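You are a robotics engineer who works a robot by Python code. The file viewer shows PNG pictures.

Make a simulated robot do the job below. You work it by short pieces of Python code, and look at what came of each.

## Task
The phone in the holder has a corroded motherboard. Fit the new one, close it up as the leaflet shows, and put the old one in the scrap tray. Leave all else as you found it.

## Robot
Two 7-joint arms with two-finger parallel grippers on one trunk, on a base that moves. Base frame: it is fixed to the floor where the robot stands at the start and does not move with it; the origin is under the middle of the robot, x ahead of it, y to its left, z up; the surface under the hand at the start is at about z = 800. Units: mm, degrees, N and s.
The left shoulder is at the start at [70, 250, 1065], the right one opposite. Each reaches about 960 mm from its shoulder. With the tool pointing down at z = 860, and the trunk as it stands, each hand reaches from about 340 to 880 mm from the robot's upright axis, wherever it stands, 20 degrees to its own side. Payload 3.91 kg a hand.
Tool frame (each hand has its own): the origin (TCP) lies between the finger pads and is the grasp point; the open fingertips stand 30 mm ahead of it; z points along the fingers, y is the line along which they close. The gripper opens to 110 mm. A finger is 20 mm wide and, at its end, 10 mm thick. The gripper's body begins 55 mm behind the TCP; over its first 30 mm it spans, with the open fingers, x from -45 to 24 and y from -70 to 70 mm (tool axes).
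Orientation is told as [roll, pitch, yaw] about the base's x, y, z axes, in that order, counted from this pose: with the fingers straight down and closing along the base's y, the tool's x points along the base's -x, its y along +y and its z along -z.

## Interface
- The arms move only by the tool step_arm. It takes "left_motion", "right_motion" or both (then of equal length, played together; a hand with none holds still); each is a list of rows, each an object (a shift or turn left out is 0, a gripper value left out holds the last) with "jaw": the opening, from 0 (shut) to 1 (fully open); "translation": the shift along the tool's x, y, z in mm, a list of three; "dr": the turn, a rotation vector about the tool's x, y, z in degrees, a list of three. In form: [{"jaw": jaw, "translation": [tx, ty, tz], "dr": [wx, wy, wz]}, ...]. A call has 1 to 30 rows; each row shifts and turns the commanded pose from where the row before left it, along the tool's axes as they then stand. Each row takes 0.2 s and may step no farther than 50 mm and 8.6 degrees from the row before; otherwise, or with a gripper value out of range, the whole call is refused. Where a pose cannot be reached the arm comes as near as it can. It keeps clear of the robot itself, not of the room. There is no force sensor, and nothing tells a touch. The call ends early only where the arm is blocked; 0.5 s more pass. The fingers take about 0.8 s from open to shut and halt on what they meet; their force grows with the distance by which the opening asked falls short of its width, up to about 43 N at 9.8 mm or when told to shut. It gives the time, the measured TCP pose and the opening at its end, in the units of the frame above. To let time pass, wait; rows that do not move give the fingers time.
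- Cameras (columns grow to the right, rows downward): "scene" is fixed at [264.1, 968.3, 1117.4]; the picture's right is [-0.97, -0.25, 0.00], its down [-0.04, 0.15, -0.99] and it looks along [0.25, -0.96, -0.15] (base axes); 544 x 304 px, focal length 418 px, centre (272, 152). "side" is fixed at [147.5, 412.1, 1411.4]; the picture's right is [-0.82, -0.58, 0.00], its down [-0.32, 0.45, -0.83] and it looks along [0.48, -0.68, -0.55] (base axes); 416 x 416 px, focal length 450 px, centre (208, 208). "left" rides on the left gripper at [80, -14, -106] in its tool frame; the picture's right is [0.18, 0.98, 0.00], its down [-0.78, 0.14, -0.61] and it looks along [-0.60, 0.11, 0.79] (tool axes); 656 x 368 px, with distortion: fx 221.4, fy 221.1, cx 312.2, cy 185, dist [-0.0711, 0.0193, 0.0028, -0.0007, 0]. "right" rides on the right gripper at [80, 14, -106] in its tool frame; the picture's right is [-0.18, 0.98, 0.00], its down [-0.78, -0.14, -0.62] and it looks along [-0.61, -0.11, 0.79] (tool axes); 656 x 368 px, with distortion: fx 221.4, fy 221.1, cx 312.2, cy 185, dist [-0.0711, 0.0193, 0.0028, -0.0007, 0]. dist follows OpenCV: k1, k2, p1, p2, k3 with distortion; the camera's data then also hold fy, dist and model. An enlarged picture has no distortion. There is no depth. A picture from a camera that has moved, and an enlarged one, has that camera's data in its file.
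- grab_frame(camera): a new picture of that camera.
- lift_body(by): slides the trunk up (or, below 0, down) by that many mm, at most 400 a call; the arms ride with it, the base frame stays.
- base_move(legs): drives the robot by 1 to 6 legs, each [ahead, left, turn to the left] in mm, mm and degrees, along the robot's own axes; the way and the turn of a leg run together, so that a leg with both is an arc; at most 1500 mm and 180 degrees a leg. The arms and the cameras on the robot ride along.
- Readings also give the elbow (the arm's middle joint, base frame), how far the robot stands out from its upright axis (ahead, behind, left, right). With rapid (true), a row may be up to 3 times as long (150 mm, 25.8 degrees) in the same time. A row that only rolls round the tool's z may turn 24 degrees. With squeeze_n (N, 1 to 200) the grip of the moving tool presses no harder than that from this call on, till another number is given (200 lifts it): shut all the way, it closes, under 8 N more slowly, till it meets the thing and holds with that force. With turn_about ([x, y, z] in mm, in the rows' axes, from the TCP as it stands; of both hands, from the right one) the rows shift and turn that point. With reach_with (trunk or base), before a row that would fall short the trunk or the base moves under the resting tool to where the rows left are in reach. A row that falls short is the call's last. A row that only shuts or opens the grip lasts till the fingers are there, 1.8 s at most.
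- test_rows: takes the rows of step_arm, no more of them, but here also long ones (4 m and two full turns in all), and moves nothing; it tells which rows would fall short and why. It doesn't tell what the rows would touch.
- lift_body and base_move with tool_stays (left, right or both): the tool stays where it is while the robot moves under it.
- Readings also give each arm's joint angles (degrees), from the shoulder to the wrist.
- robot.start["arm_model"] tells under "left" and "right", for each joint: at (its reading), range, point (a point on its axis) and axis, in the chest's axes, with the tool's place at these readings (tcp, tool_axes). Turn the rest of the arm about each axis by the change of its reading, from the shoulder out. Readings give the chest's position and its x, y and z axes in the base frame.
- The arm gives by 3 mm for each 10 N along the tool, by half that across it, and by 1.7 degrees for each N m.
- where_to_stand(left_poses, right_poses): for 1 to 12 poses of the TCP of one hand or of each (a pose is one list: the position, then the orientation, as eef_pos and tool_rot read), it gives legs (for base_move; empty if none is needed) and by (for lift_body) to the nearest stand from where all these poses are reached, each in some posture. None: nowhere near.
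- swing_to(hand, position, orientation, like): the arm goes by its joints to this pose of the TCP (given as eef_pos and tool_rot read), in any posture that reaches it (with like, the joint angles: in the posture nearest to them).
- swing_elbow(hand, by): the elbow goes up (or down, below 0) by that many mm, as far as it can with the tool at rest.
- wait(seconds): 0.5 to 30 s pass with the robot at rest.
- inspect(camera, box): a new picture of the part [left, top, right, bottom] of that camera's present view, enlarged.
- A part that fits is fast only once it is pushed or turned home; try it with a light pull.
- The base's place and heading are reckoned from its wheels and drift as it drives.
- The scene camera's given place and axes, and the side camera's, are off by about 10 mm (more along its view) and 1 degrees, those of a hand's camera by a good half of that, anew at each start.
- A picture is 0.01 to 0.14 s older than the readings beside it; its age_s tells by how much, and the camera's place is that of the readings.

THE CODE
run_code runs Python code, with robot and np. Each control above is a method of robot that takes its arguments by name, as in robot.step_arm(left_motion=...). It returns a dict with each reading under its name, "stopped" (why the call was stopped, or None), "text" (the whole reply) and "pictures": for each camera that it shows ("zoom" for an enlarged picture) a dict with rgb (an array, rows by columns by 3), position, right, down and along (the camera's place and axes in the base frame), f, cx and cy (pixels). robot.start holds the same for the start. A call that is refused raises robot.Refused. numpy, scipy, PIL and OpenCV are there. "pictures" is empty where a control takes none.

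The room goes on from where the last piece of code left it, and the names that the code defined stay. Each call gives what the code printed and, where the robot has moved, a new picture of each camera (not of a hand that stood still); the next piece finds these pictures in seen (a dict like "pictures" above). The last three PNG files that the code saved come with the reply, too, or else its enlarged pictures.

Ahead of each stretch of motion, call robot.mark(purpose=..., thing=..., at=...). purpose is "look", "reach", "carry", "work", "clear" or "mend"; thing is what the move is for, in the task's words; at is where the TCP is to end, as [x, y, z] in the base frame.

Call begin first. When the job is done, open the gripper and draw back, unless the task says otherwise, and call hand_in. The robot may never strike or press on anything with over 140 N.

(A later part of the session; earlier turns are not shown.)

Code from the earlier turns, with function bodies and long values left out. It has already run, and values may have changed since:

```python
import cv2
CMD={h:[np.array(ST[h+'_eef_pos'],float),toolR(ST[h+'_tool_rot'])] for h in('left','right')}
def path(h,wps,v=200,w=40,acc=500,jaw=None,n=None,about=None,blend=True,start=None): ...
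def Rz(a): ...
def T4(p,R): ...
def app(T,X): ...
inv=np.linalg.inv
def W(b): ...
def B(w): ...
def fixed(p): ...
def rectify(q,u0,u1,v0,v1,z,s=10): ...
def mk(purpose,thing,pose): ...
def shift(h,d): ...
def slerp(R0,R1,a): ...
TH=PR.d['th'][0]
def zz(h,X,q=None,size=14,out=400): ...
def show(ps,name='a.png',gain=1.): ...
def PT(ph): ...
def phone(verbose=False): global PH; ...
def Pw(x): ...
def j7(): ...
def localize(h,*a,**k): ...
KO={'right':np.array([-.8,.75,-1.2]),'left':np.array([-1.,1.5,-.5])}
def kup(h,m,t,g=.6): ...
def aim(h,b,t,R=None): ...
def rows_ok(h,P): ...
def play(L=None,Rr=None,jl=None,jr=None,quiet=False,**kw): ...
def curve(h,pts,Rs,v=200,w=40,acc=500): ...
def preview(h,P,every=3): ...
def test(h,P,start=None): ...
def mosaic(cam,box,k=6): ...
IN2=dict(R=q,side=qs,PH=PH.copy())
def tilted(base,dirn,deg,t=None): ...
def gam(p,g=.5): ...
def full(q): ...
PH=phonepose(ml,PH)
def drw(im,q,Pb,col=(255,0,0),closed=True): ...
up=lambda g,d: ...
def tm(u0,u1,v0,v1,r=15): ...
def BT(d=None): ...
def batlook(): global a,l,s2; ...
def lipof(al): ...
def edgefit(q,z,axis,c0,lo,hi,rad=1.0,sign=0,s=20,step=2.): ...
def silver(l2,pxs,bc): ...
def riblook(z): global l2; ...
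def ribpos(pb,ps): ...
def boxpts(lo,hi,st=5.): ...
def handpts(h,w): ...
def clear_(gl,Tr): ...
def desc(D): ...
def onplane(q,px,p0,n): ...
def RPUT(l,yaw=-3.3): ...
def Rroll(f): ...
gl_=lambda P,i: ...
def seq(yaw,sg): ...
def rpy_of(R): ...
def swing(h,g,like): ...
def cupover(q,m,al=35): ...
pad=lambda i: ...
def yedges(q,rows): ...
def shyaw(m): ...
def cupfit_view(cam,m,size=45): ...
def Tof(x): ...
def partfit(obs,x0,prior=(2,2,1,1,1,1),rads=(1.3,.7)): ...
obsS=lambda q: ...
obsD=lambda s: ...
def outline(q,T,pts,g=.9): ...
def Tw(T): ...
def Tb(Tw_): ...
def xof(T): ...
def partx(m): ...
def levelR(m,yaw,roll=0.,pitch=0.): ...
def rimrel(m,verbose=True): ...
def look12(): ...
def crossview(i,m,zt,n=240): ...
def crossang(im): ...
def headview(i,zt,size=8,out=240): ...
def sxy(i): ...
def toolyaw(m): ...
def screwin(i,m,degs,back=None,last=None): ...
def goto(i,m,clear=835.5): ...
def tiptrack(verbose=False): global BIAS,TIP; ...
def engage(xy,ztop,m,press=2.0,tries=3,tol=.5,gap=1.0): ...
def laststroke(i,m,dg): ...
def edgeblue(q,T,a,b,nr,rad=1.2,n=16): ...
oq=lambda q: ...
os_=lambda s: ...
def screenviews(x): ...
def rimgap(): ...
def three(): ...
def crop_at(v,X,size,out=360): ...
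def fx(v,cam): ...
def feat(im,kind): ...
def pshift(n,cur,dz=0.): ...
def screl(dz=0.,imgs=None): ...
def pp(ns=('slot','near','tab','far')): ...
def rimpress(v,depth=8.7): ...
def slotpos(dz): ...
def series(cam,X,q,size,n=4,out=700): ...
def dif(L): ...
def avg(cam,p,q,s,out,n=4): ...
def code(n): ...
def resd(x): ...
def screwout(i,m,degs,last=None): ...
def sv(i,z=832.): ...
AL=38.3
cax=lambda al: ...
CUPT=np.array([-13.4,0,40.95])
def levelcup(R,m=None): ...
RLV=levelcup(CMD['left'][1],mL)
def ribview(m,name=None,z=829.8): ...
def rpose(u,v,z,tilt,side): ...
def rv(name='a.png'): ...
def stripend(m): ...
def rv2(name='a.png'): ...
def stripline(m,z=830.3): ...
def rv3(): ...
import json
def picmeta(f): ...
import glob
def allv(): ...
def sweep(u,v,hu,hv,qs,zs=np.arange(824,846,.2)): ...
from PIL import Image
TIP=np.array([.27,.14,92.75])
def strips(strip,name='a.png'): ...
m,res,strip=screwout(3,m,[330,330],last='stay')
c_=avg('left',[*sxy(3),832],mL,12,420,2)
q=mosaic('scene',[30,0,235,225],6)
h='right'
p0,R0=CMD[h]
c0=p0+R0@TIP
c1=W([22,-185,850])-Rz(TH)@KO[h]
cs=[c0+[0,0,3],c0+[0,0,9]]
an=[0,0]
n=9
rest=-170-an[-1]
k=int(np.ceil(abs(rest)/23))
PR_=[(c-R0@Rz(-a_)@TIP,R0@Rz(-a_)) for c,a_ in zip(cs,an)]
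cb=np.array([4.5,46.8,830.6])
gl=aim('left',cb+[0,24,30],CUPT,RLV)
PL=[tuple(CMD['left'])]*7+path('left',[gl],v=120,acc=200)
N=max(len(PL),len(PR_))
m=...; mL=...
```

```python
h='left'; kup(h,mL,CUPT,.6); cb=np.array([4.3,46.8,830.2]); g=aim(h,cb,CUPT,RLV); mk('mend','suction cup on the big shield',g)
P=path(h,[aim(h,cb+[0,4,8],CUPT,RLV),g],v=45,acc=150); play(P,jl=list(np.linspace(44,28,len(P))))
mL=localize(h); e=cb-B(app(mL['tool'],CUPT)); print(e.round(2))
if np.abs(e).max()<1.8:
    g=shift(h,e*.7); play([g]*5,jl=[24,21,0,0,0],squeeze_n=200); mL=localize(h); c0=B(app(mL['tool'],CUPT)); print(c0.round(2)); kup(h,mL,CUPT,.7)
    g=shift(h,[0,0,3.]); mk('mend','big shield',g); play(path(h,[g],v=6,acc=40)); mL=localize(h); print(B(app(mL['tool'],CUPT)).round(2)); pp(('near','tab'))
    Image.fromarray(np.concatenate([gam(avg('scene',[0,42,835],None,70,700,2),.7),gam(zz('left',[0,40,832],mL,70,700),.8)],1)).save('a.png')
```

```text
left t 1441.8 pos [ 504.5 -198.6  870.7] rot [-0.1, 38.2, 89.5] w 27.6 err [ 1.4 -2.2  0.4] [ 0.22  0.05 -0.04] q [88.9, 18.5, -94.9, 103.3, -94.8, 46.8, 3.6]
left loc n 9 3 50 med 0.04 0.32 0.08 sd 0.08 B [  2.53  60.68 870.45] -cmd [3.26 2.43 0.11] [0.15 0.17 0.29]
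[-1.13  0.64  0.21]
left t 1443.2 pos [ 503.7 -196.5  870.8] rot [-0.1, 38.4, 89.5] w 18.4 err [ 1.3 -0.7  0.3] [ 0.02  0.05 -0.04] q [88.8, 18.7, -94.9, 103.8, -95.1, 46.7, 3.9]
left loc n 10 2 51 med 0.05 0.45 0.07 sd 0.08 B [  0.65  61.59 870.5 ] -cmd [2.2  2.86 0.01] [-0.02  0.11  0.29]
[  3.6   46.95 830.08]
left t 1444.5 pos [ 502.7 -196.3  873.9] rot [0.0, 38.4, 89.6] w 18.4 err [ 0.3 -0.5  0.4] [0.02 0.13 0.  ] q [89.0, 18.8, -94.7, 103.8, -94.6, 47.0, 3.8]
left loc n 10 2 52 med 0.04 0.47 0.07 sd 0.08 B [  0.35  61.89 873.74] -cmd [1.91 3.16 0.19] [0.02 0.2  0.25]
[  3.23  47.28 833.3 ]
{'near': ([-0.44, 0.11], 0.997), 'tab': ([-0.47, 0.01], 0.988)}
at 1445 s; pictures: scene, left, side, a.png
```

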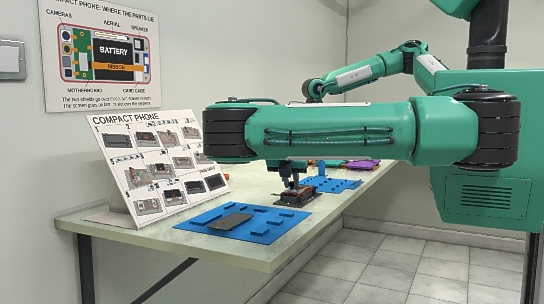

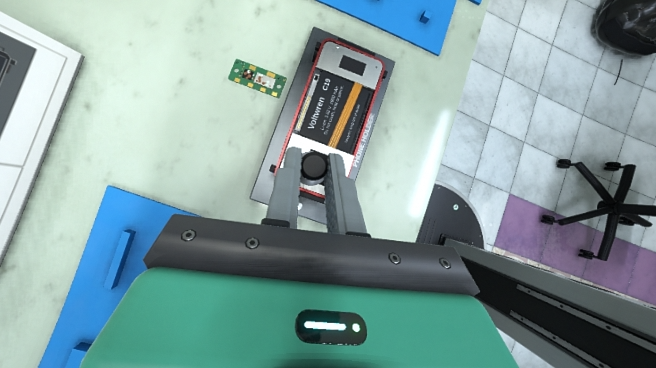

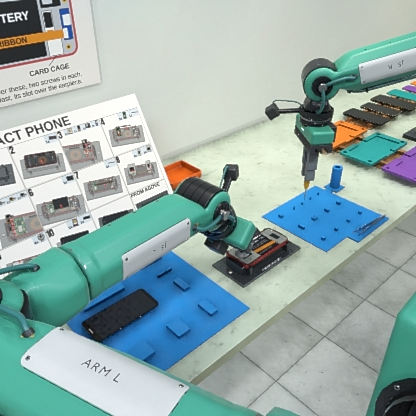

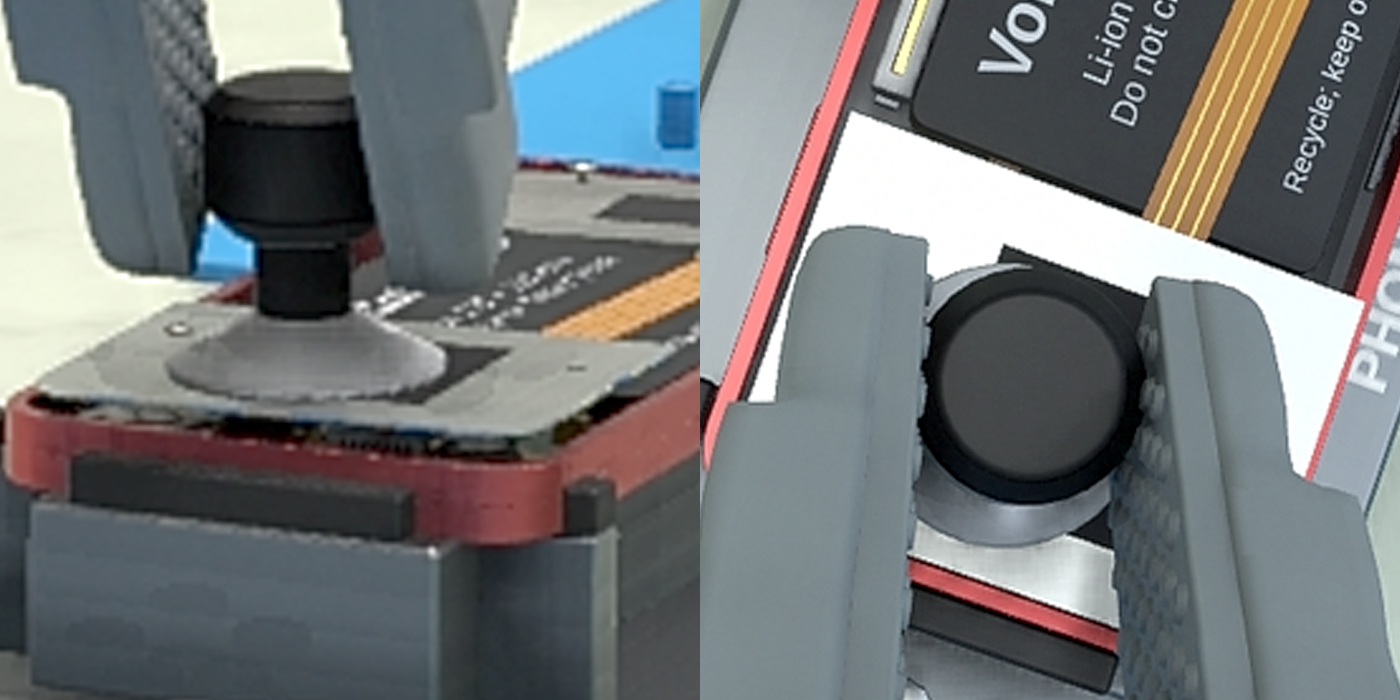

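```python
qs=fixed(mosaic('side',[130,265,260,400],5)); 
im=gam(dict(rgb=rectify(qs,-80,10,140,350,809.3,6)),.8).copy()
for u in range(-80,11,10): cv2.line(im,(0,int((10-u)*6)),(12,int((10-u)*6)),(255,0,0),1); cv2.putText(im,str(u),(14,int((10-u)*6)+4),0,.4,(255,0,0))
for v in range(140,351,10): cv2.line(im,(int((350-v)*6),0),(int((350-v)*6),12),(255,0,0),1); cv2.putText(im,str(v),(int((350-v)*6)-10,24),0,.4,(255,0,0))
Image.fromarray(im).save('a.png')
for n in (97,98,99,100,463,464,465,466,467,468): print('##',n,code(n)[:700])
```

```text
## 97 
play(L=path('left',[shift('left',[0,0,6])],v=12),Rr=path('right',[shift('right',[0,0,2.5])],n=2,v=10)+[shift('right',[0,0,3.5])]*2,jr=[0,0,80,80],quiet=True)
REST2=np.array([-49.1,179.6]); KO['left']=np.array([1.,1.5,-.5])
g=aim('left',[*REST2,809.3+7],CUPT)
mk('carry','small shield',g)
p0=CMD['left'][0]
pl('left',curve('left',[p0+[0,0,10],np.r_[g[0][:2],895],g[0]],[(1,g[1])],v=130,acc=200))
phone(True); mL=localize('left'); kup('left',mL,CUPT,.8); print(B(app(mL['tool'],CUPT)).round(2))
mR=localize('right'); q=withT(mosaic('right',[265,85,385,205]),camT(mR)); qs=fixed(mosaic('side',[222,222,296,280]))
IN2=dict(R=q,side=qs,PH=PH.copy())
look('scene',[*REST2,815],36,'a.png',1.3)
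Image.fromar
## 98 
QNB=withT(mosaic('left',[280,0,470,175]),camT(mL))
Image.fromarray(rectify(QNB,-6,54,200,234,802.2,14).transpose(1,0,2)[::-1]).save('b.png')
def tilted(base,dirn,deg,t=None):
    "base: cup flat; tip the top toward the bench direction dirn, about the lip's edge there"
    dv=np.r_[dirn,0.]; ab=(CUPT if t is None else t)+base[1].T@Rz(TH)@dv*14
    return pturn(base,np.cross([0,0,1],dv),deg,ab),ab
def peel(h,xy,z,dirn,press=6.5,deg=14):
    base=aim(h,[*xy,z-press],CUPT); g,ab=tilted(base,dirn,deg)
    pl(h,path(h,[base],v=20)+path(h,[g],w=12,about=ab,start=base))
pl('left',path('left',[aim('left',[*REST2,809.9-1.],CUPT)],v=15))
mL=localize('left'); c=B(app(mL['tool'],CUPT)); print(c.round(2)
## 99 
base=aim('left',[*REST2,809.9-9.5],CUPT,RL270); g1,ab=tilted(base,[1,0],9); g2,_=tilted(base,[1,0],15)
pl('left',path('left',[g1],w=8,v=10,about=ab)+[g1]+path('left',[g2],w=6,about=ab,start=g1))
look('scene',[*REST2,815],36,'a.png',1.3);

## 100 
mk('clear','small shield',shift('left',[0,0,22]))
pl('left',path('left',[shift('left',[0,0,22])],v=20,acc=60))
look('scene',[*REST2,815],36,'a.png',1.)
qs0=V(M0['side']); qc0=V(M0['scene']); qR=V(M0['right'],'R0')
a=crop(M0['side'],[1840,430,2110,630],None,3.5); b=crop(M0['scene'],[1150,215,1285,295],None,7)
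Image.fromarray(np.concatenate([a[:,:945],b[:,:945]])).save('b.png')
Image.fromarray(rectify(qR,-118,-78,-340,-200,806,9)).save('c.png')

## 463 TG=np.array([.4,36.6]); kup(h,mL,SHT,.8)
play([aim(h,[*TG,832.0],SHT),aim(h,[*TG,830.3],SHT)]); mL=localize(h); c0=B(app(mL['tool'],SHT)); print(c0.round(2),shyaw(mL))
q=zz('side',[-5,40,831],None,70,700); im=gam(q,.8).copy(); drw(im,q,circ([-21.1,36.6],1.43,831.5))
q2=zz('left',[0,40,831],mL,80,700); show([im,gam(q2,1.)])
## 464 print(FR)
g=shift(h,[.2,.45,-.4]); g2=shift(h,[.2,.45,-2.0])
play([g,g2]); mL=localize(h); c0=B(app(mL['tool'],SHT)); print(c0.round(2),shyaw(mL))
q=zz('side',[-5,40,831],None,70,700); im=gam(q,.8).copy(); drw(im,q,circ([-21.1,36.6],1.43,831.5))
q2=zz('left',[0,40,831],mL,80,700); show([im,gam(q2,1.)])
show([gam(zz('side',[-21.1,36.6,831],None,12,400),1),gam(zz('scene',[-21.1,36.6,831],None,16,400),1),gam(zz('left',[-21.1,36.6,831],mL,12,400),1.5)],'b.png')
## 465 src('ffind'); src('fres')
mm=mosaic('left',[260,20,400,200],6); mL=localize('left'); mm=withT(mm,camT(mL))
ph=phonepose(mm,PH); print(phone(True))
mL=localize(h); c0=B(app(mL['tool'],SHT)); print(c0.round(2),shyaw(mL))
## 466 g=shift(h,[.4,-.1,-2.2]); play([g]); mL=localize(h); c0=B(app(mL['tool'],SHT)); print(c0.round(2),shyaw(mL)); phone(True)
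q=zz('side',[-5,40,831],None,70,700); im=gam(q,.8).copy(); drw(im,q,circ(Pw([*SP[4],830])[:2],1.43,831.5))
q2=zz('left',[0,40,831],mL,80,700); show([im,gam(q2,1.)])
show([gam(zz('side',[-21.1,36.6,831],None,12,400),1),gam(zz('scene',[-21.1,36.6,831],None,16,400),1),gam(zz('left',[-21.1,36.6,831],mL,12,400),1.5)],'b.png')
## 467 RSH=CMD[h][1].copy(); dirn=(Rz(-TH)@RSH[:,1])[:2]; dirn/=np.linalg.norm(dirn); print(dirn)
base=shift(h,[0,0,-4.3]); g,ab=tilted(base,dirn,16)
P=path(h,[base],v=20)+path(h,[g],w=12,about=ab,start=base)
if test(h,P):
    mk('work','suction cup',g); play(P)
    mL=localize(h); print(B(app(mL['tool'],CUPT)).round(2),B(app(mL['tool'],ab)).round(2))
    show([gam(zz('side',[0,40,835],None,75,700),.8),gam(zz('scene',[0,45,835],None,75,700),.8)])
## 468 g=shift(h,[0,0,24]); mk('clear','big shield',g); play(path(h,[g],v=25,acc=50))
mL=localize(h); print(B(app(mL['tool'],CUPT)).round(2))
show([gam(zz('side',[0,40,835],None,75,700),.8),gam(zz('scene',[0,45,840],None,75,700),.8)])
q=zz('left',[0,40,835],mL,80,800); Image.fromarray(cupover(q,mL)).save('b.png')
at 1445 s; pictures: a.png
```

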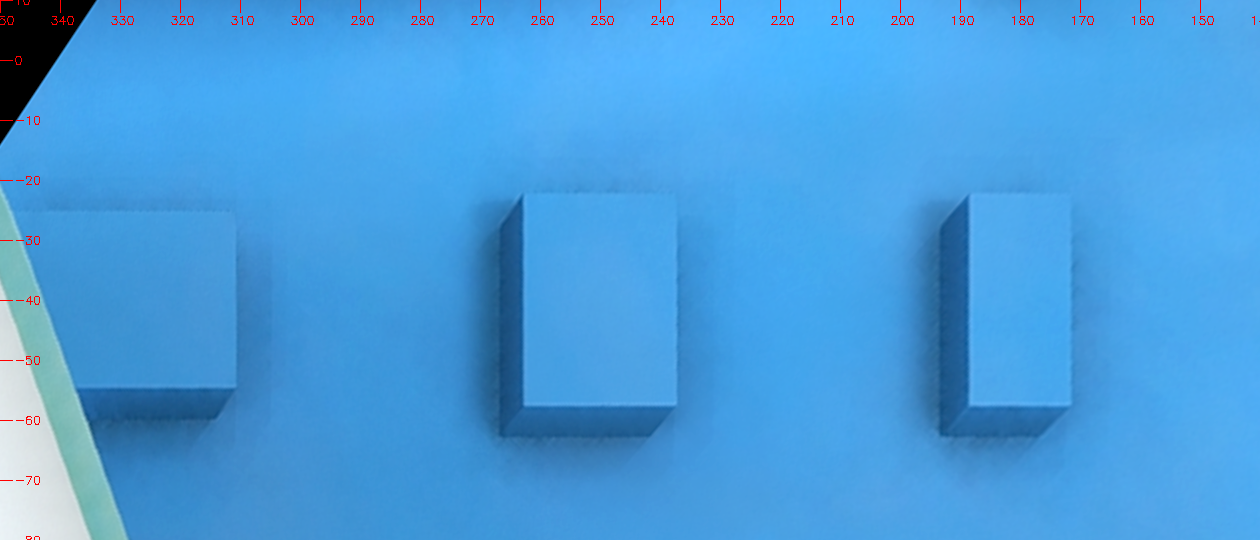

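```python
h='left'; RS1=np.array([-31.,252.8]); KO[h]=np.array([.9,3.4,.4])
g=aim(h,[*RS1,815],CUPT); p0=CMD[h][0]; mk('mend','big shield to its rest',aim(h,[*RS1,809.8],CUPT))
P=curve(h,[p0+[0,0,20],aim(h,[-28,235,850],CUPT)[0],g[0]],[(1,g[1])],v=130,acc=200); print([B(p+R@CUPT).round(0).tolist() for p,R in P])
if test(h,P):
    play(P); mL=localize(h); c=B(app(mL['tool'],CUPT)); print(c.round(2)); kup(h,mL,CUPT,.9); phone(True)
    QS=avg('side',[0,35,828],None,75,900,3); Image.fromarray(np.concatenate([gam(QS,.6),gam(avg('scene',[0,38,828],None,70,900,3),.55)],1)).save('a.png')
    show([gam(zz('side',[-36,250,812],None,80,500),.8),gam(zz('scene',[-36,250,815],None,80,500),.8),gam(zz('left',[-36,250,812],mL,80,500),.8)],'b.png')
```

```text
[[1.0, 44.0, 837.0], [1.0, 45.0, 848.0], [-1.0, 62.0, 853.0], [-5.0, 86.0, 852.0], [-9.0, 110.0, 852.0], [-13.0, 135.0, 851.0], [-17.0, 160.0, 851.0], [-21.0, 185.0, 850.0], [-25.0, 209.0, 850.0], [-29.0, 232.0, 843.0], [-31.0, 243.0, 828.0], [-32.0, 248.0, 818.0], [-32.0, 249.0, 815.0]]
every row is in reach
left t 1448.0 pos [510.8  10.1 854. ] rot [0.0, 38.4, 89.6] w 18.4 err [ 0.4 -2.  -0.9] [0.02 0.13 0.  ] q [87.1, 49.3, -96.0, 119.7, -86.0, 46.3, -16.0]
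left loc n 12 0 8 med 0.04 None 0.16 sd 0.04 B [-34.25 266.35 855.41] -cmd [0.58 2.26 0.4 ] [-0.    0.21  0.28]
[-31.37 251.73 814.98]
 phone [ 0.04 -0.15  0.29] [('of', 28, np.float64(-0.06)), ('or', 30, np.float64(-0.01)), ('in', 30, np.float64(0.11)), ('il', 20, np.float64(0.01))]
at 1448 s; pictures: scene, left, side, a.png, b.png
```

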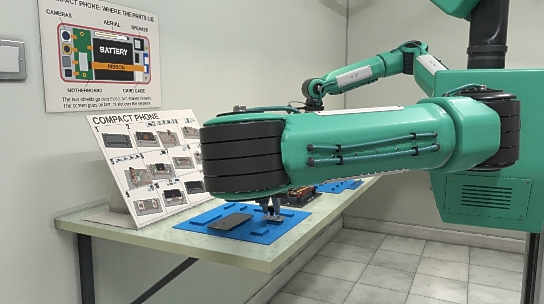

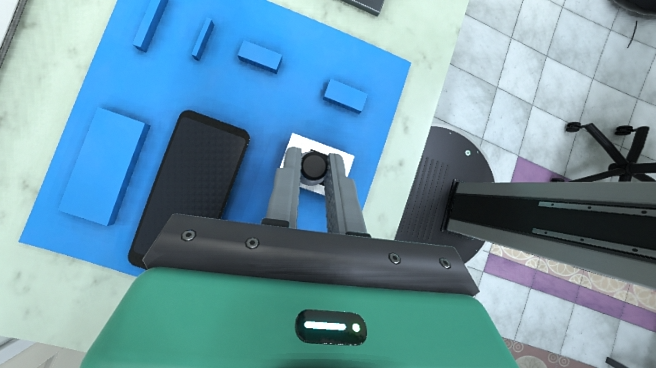

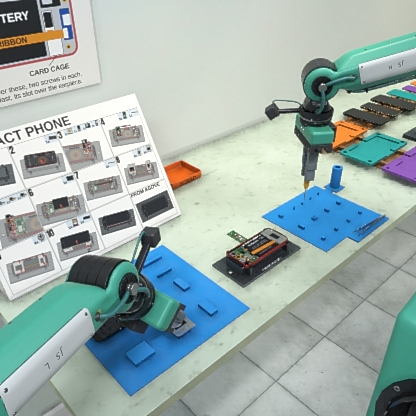

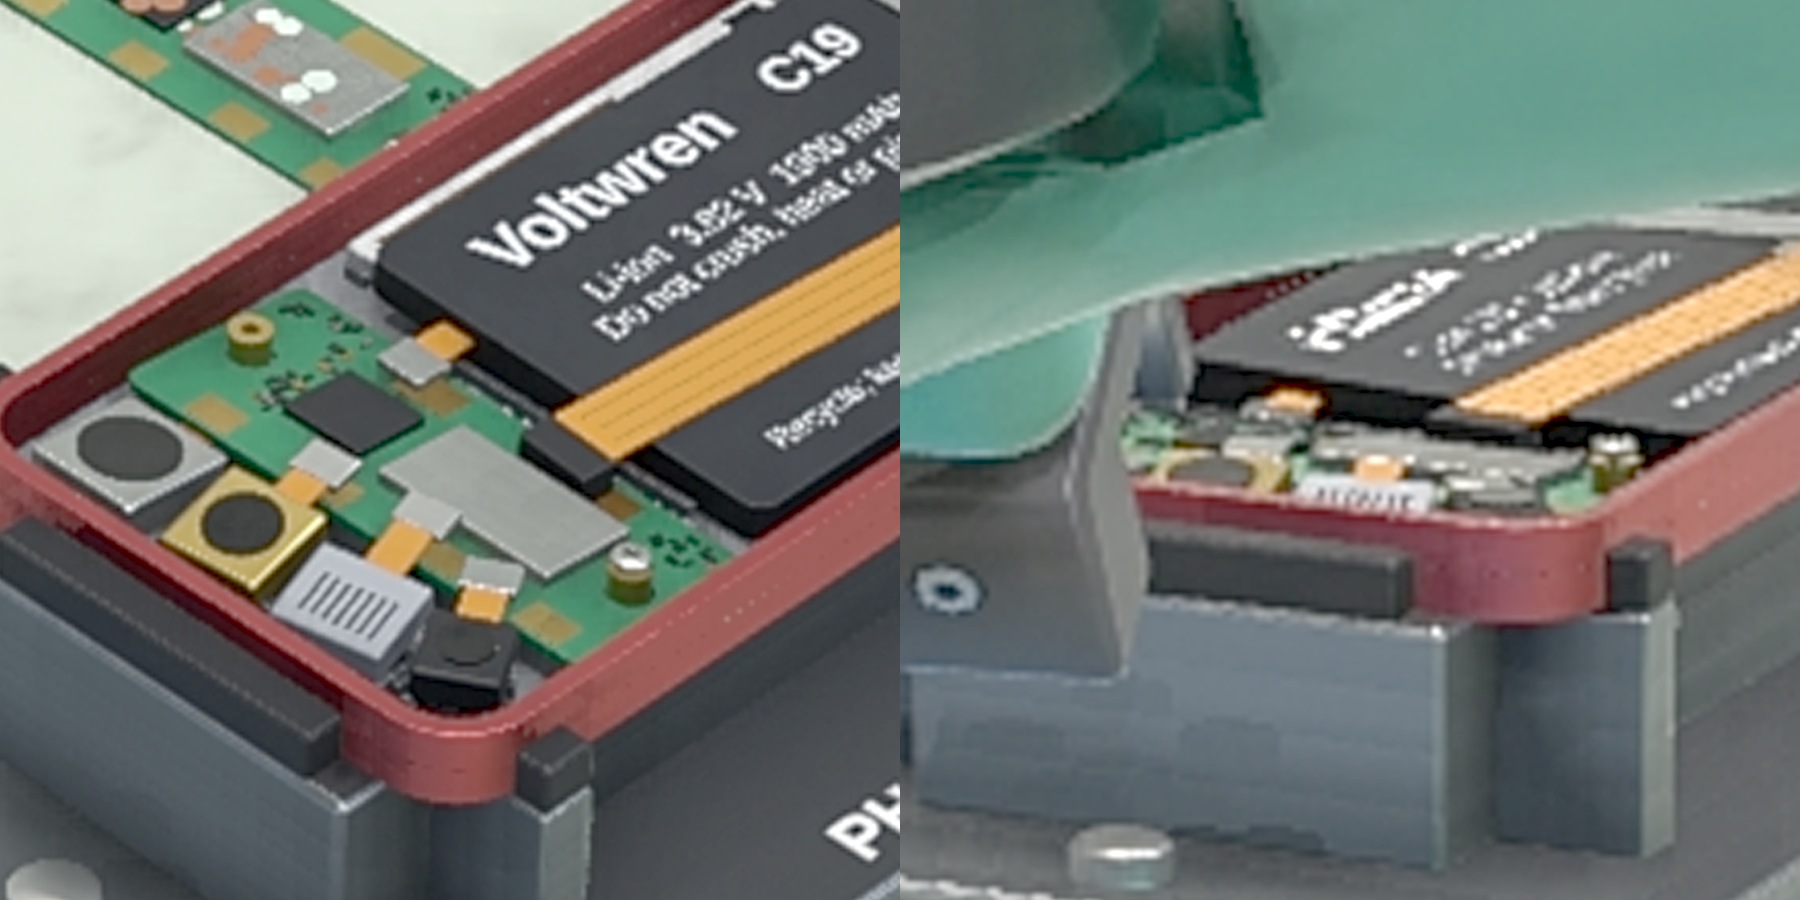

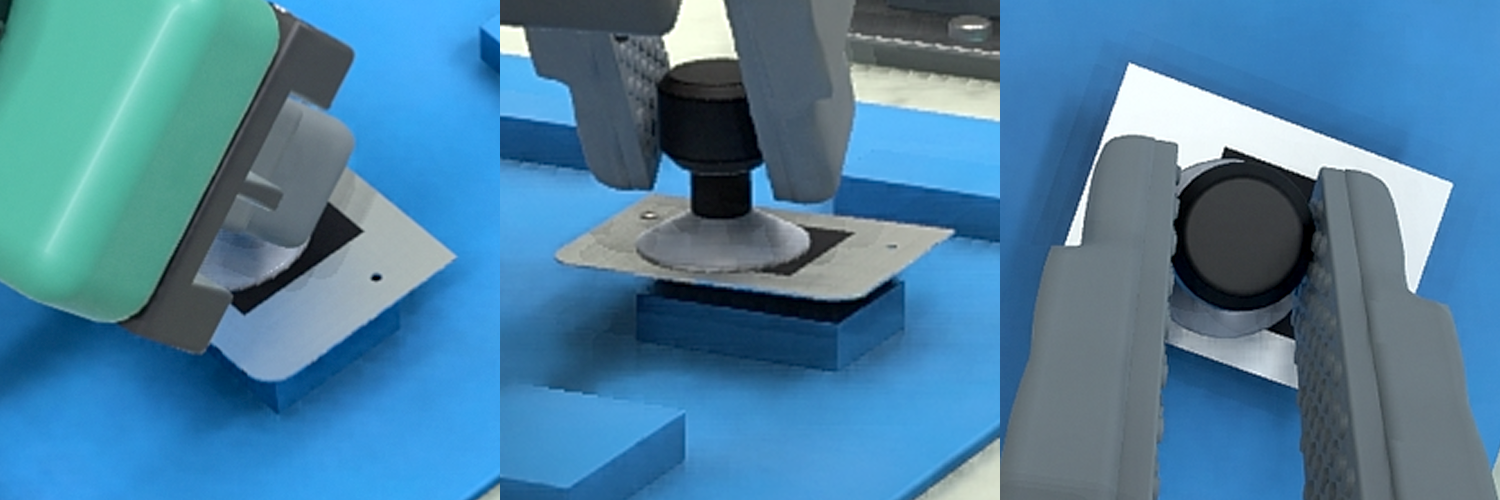

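```python
qs=fixed(mosaic('side',[222,222,296,280])); NOW1=dict(side=qs,PH=PH.copy())
cand=[(k,v['rgb'].shape) for k,v in globals().items() if isinstance(v,dict) and 'rgb' in v and 'position' in v and np.linalg.norm(np.array(v['position'])-QS['position'])<3 and v['rgb'].shape[0]>=600]; print(cand)
fs=sorted(glob.glob('pics/*_zoom.json'),key=lambda f:int(f.split('/')[1].split('_')[0]))
j=json.load(open(fs[-1])); print(j.keys())
hits=[]
for f in fs:
    j=json.load(open(f)); p=np.array(j['position'])
    if np.linalg.norm(p-[147.5,412.1,1411.4])<1 and j['f']>2200:
        c=np.array([(208-j['cx'])/j['f'],(208-j['cy'])/j['f'],1]); dd=c[0]*np.array(j['right'])+c[1]*np.array(j['down'])+np.array(j['along']); X=B(p+dd*(828-p[2])/dd[2])
        if abs(X[0])<45 and -30<X[1]<70: hits.append(int(f.split('/')[1].split('_')[0]))
print(len(hits),hits[::25])
ims=[gam(crop_at(k,[0,38,827],66,800),.6) for k in (IN2['side'],QS)]
Image.fromarray(np.concatenate(ims,1)).save('a.png')
```

```text
[('sr', (1300, 1300, 3)), ('o', (606, 666, 3)), ('q2', (700, 700, 3)), ('qs0', (1596, 2190, 3)), ('s1', (1100, 1100, 3)), ('sfull', (1716, 1764, 3)), ('d2', (800, 800, 3)), ('psd', (600, 600, 3)), ('hs', (640, 640, 3)), ('sd', (1000, 1000, 3)), ('sd2', (600, 600, 3)), ('s2', (600, 600, 3)), ('sdh', (600, 600, 3)), ('sb', (900, 900, 3)), ('now', (640, 640, 3)), ('qsm', (900, 900, 3)), ('qb', (800, 800, 3)), ('qq', (1000, 1000, 3)), ('F0s', (1596, 2190, 3)), ('o2', (640, 640, 3)), ('now2', (640, 640, 3)), ('old2', (640, 640, 3)), ('oo', (640, 640, 3)), ('nn', (640, 640, 3)), ('n2', (640, 640, 3)), ('QS', (900, 900, 3))]
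dict_keys(['position', 'right', 'down', 'along', 'f', 'cx', 'cy', 'age_s'])
369 [894, 2588, 3758, 7456, 10911, 12329, 13228, 13918, 14153, 14389, 14669, 15067, 15550, 15887, 16931]
at 1448 s; pictures: a.png
```

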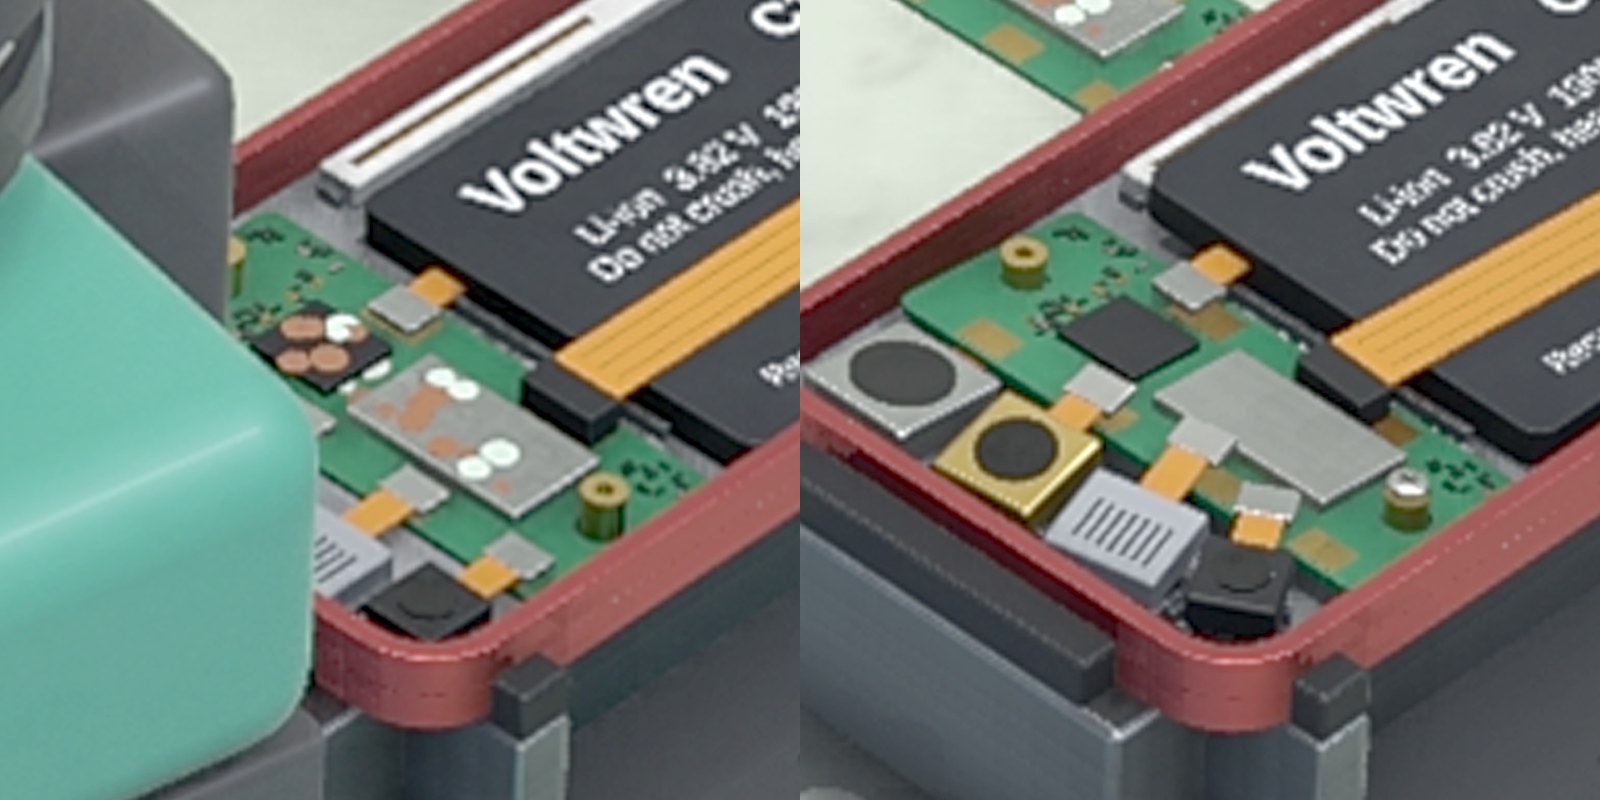

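```python
import time as _t
h='left'; RSH=CMD[h][1].copy(); dirn=(Rz(-TH)@RSH[:,1])[:2]; dirn/=np.linalg.norm(dirn); print(dirn)
base=aim(h,[*RS1,809.8-7.5],CUPT); g,ab=tilted(base,dirn,20)
P=path(h,[base],v=20)+path(h,[g],w=16,about=ab,start=base); preview(h,P,3)
if test(h,P):
    mk('mend','suction cup off the big shield',g); play(P)
    mL=localize(h); print(B(app(mL['tool'],CUPT)).round(2),B(app(mL['tool'],ab)).round(2))
    show([gam(zz('side',[-36,250,812],None,80,600),.8),gam(zz('scene',[-36,250,815],None,80,600),.8)],'b.png')
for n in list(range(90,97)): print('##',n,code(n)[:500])
```

```text
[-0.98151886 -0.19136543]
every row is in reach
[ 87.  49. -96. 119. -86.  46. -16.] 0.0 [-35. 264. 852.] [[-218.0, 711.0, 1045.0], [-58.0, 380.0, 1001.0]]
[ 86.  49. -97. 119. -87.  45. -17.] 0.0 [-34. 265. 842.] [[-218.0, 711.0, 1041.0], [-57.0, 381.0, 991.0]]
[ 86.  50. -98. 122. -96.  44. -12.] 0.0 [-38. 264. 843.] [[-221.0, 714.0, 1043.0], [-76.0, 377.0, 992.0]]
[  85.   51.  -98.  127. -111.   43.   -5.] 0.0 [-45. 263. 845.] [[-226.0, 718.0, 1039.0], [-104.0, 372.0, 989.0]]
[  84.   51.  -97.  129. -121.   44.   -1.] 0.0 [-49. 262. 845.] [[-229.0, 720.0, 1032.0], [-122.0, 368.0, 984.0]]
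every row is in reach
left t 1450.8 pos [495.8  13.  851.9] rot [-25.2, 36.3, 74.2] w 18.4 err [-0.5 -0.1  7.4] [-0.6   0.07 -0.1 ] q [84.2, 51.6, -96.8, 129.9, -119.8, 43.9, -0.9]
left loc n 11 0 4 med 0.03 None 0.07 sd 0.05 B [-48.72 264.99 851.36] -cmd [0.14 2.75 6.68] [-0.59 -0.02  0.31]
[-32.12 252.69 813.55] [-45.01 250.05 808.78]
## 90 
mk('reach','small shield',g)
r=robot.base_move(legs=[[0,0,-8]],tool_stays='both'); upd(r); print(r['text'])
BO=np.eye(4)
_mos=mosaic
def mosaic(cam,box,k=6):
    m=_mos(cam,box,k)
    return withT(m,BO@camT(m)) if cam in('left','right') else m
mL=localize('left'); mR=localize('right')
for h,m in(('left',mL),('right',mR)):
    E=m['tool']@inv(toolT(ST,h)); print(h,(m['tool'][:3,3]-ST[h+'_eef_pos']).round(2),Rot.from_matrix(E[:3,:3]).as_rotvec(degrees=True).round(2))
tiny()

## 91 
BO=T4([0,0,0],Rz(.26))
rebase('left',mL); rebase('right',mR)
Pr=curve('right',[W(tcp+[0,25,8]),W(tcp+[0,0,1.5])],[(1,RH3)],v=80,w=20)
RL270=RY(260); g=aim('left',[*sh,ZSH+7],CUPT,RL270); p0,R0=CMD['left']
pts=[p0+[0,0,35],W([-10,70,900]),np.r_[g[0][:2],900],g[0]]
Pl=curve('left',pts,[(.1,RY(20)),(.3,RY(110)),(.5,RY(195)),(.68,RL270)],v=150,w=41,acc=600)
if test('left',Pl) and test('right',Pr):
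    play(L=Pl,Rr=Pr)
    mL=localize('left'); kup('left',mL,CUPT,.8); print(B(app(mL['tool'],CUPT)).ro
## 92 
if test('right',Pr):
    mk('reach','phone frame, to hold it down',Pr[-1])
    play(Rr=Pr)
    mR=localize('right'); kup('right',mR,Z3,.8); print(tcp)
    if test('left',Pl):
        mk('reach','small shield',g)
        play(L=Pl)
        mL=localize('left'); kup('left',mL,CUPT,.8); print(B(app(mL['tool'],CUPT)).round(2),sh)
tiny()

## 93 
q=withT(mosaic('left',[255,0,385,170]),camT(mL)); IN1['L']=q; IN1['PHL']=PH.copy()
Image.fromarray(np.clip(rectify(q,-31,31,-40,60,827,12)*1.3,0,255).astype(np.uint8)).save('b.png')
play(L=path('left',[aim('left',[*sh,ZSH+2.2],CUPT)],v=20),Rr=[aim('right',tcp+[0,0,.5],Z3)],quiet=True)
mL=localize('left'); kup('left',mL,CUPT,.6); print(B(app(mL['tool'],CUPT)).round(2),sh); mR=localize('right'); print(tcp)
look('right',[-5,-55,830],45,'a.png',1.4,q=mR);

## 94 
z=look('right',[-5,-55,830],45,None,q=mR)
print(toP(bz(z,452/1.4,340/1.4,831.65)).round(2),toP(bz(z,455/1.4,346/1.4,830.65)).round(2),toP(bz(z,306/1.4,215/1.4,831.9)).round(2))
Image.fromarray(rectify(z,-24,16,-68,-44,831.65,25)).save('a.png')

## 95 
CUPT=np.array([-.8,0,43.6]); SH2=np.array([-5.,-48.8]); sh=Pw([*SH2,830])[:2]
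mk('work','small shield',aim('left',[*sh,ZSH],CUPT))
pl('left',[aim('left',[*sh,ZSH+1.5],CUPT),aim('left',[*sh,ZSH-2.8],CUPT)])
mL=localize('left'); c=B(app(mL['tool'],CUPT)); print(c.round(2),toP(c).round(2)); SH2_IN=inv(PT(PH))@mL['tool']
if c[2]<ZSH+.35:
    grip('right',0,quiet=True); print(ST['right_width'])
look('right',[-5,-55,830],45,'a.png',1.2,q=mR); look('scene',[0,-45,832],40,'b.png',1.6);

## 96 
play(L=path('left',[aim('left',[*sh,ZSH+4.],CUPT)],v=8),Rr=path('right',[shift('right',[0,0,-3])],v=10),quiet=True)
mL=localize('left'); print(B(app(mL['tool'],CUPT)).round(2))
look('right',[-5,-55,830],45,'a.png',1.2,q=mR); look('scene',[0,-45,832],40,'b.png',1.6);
at 1451 s; pictures: scene, left, side, b.png
```

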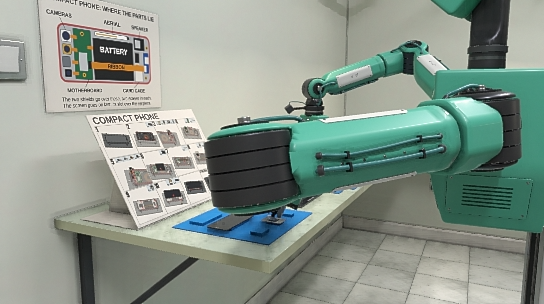

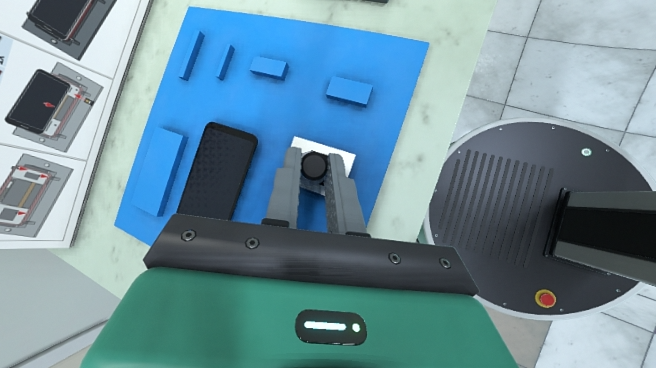

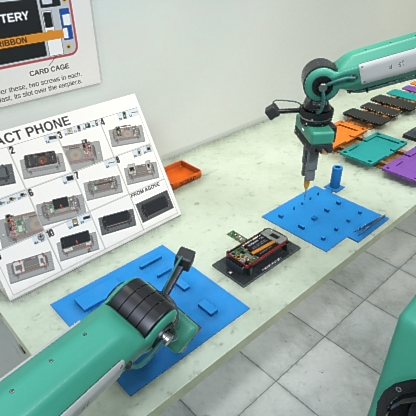

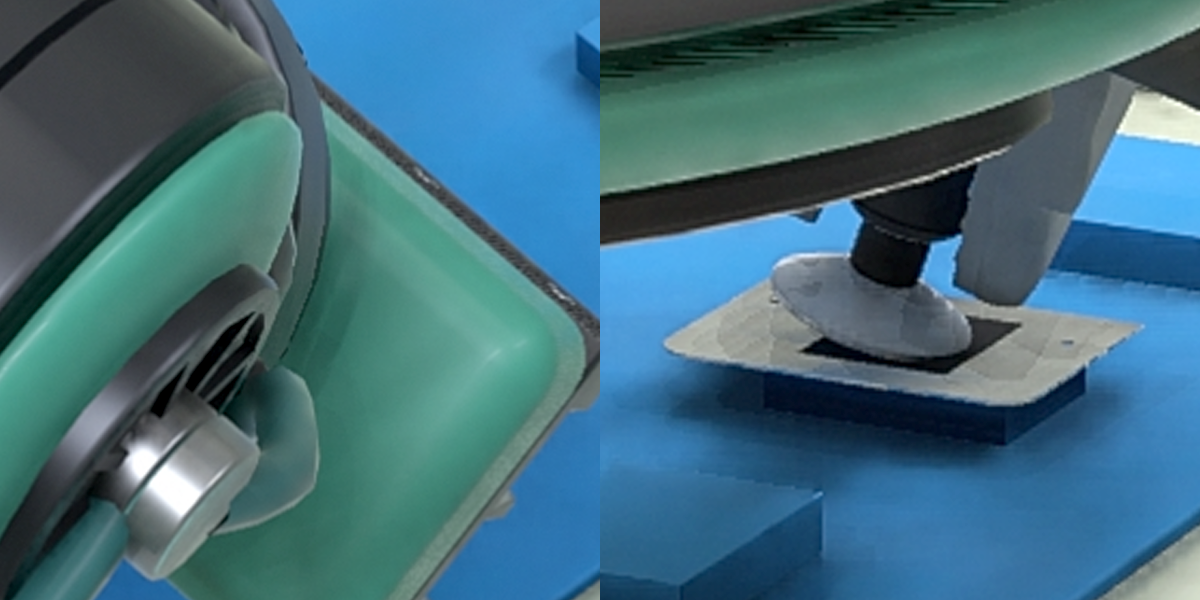

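```python
h='left'; g1=shift(h,[0,0,16]); P1=path(h,[g1],v=30,acc=80)
KO[h]=np.array([1.8,2.6,.2]); SH2b=np.array([.3,-48.8]); sh=Pw([*SH2b,830])[:2]; g=aim(h,[*sh,837],CUPT,RLV)
keep=CMD[h]; CMD[h]=list(g1)
P2=curve(h,[aim(h,[-30,235,855],CUPT,slerp(g1[1],RLV,.2))[0],aim(h,[0,-35,860],CUPT,RLV)[0],g[0]],[(.6,RLV),(1,RLV)],v=150,acc=220); CMD[h]=keep
P=P1+P2; print([B(p+R@CUPT).round(0).tolist() for p,R in P]); print(clear_(g,m['tool']))
if test(h,P):
    mk('mend','small shield',g); play(P); mL=localize(h); c=B(app(mL['tool'],CUPT)); print(c.round(2),sh); kup(h,mL,CUPT,.9)
    print((Rz(-TH)@mL['tool'][:3,:3]@cax(AL)*57.3).round(1))
    ims=[cupover(zz(c_,c+[0,0,10],q,60,500),mL,AL) for c_,q in(('left',mL),('right',m),('scene',None))]+[gam(zz('side',[-36,250,812],None,80,500),.8)]
    Image.fromarray(np.concatenate(ims,1)).save('a.png')
```

```text
[[-32.0, 250.0, 808.0], [-32.0, 250.0, 812.0], [-32.0, 250.0, 817.0], [-32.0, 250.0, 821.0], [-32.0, 250.0, 823.0], [-32.0, 248.0, 826.0], [-32.0, 243.0, 837.0], [-31.0, 229.0, 851.0], [-29.0, 202.0, 855.0], [-27.0, 173.0, 855.0], [-24.0, 145.0, 856.0], [-22.0, 116.0, 856.0], [-20.0, 87.0, 857.0], [-16.0, 58.0, 857.0], [-12.0, 30.0, 858.0], [-8.0, 2.0, 859.0], [-4.0, -26.0, 859.0], [-2.0, -43.0, 850.0], [-1.0, -49.0, 840.0], [-1.0, -52.0, 837.0]]
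[(53, 'cam', 'body'), (63, 'cam', 'cam'), (100, 'cam', 'fing')]
every row is in reach
left t 1456.0 pos [ 482.3 -290.2  879.1] rot [0.0, 38.3, 89.6] w 18.4 err [ 1.5 -1.2  1.8] [0.12 0.13 0.  ] q [87.7, 5.4, -92.9, 94.1, -98.1, 49.0, 8.6]
left loc n 15 2 54 med 0.13 0.39 0.09 sd 0.07 B [ -1.57 -34.38 877.96] -cmd [2.59 2.55 0.73] [0.16 0.08 0.37]
[  1.42 -48.87 837.5 ] [  0.59204554 -48.9510677 ]
[-0.1 -0.1 57.3]
at 1456 s; pictures: scene, left, side, a.png
```

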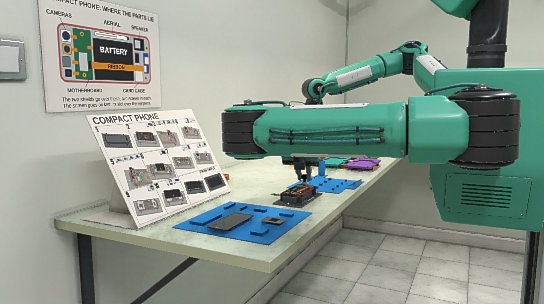

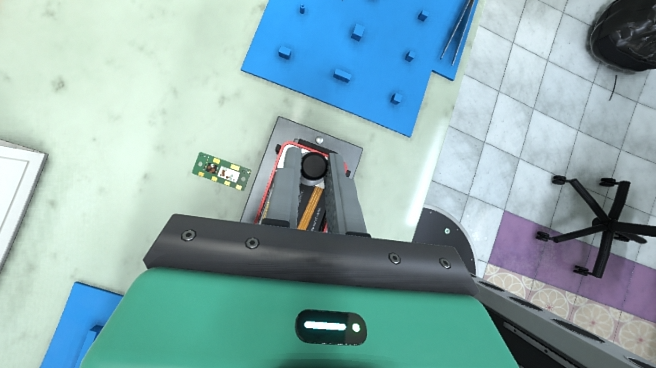

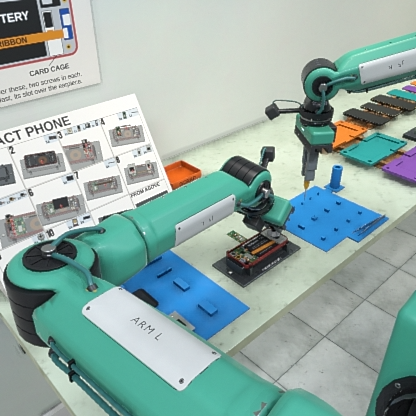

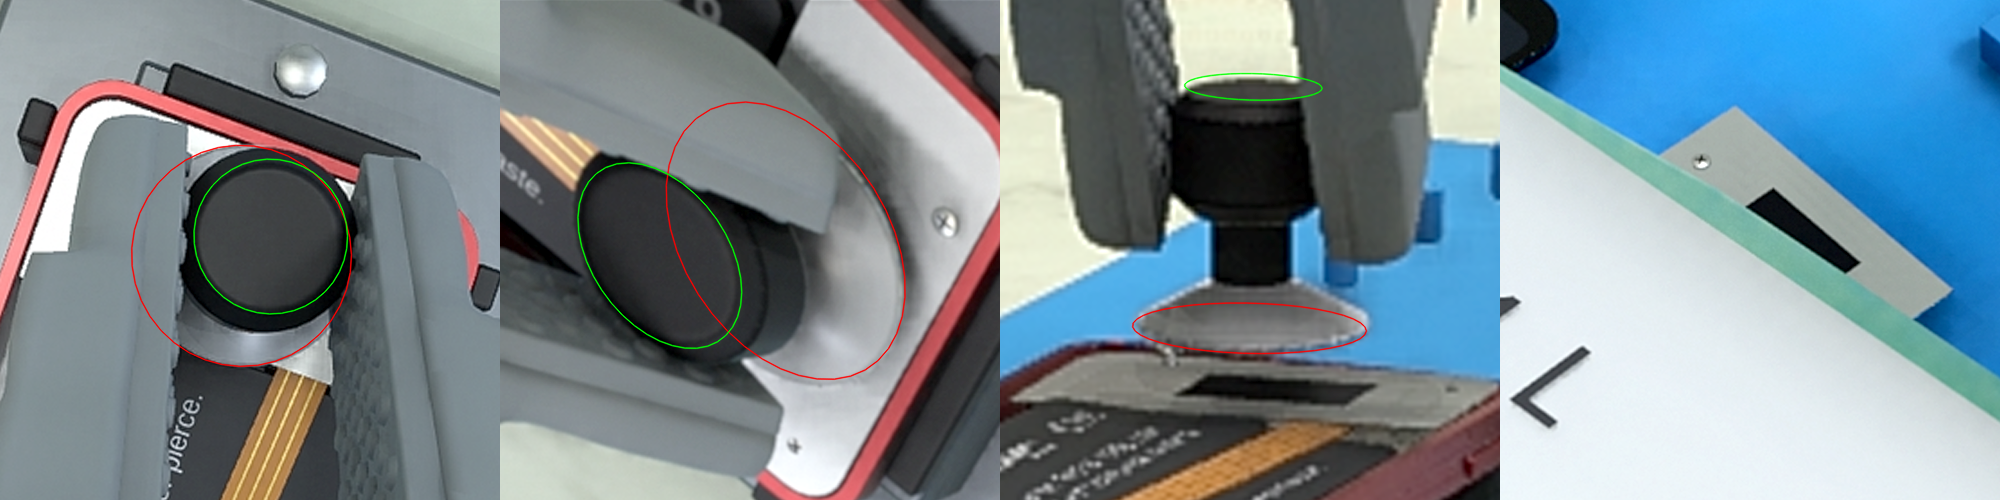

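```python
h='left'; g0=aim(h,[*sh,831.5],CUPT); g=aim(h,[*sh,830.3-5.4],CUPT); mk('mend','small shield',g)
play(path(h,[g0],v=18)+path(h,[g],v=9,acc=50,start=g0)+[g]); mL=localize(h); print(B(app(mL['tool'],CUPT)).round(2)); SH2_IN2=inv(PT(PH))@mL['tool']
g=aim(h,[*sh,835.],CUPT); play(path(h,[g],v=9,acc=50)); mL=localize(h); print(B(app(mL['tool'],CUPT)).round(2)); pp(('near','tab'))
show([gam(zz('scene',[0,-48,835],None,75,650),.7),gam(zz('right',[0,-48,833],m,70,650),.8)],'a.png')
```

```text
left t 1457.7 pos [ 480.8 -288.3  869.4] rot [-0.1, 38.7, 89.5] w 18.4 err [0.7 0.7 4.7] [-0.28  0.05 -0.04] q [86.9, 5.6, -93.3, 94.3, -99.2, 48.1, 8.8]
left loc n 16 2 51 med 0.17 0.41 0.09 sd 0.05 B [ -2.48 -33.42 870.12] -cmd [2.44 3.62 5.4 ] [-0.36 -0.01  0.37]
[  0.57 -48.29 829.79]
left t 1459.4 pos [ 480.3 -289.5  874.9] rot [-0.1, 38.3, 89.6] w 18.4 err [ 0.1 -0.6  0.1] [0.12 0.05 0.06] q [87.4, 5.4, -93.0, 94.1, -98.5, 48.9, 8.7]
left loc n 16 2 53 med 0.14 0.22 0.07 sd 0.05 B [ -2.3  -34.59 874.72] -cmd [ 2.55  2.39 -0.04] [0.16 0.12 0.36]
[  0.66 -49.09 834.25]
{'near': ([-0.25, -0.06], 0.999), 'tab': ([-0.53, -0.57], 0.988)}
at 1459 s; pictures: scene, left, side, a.png
```

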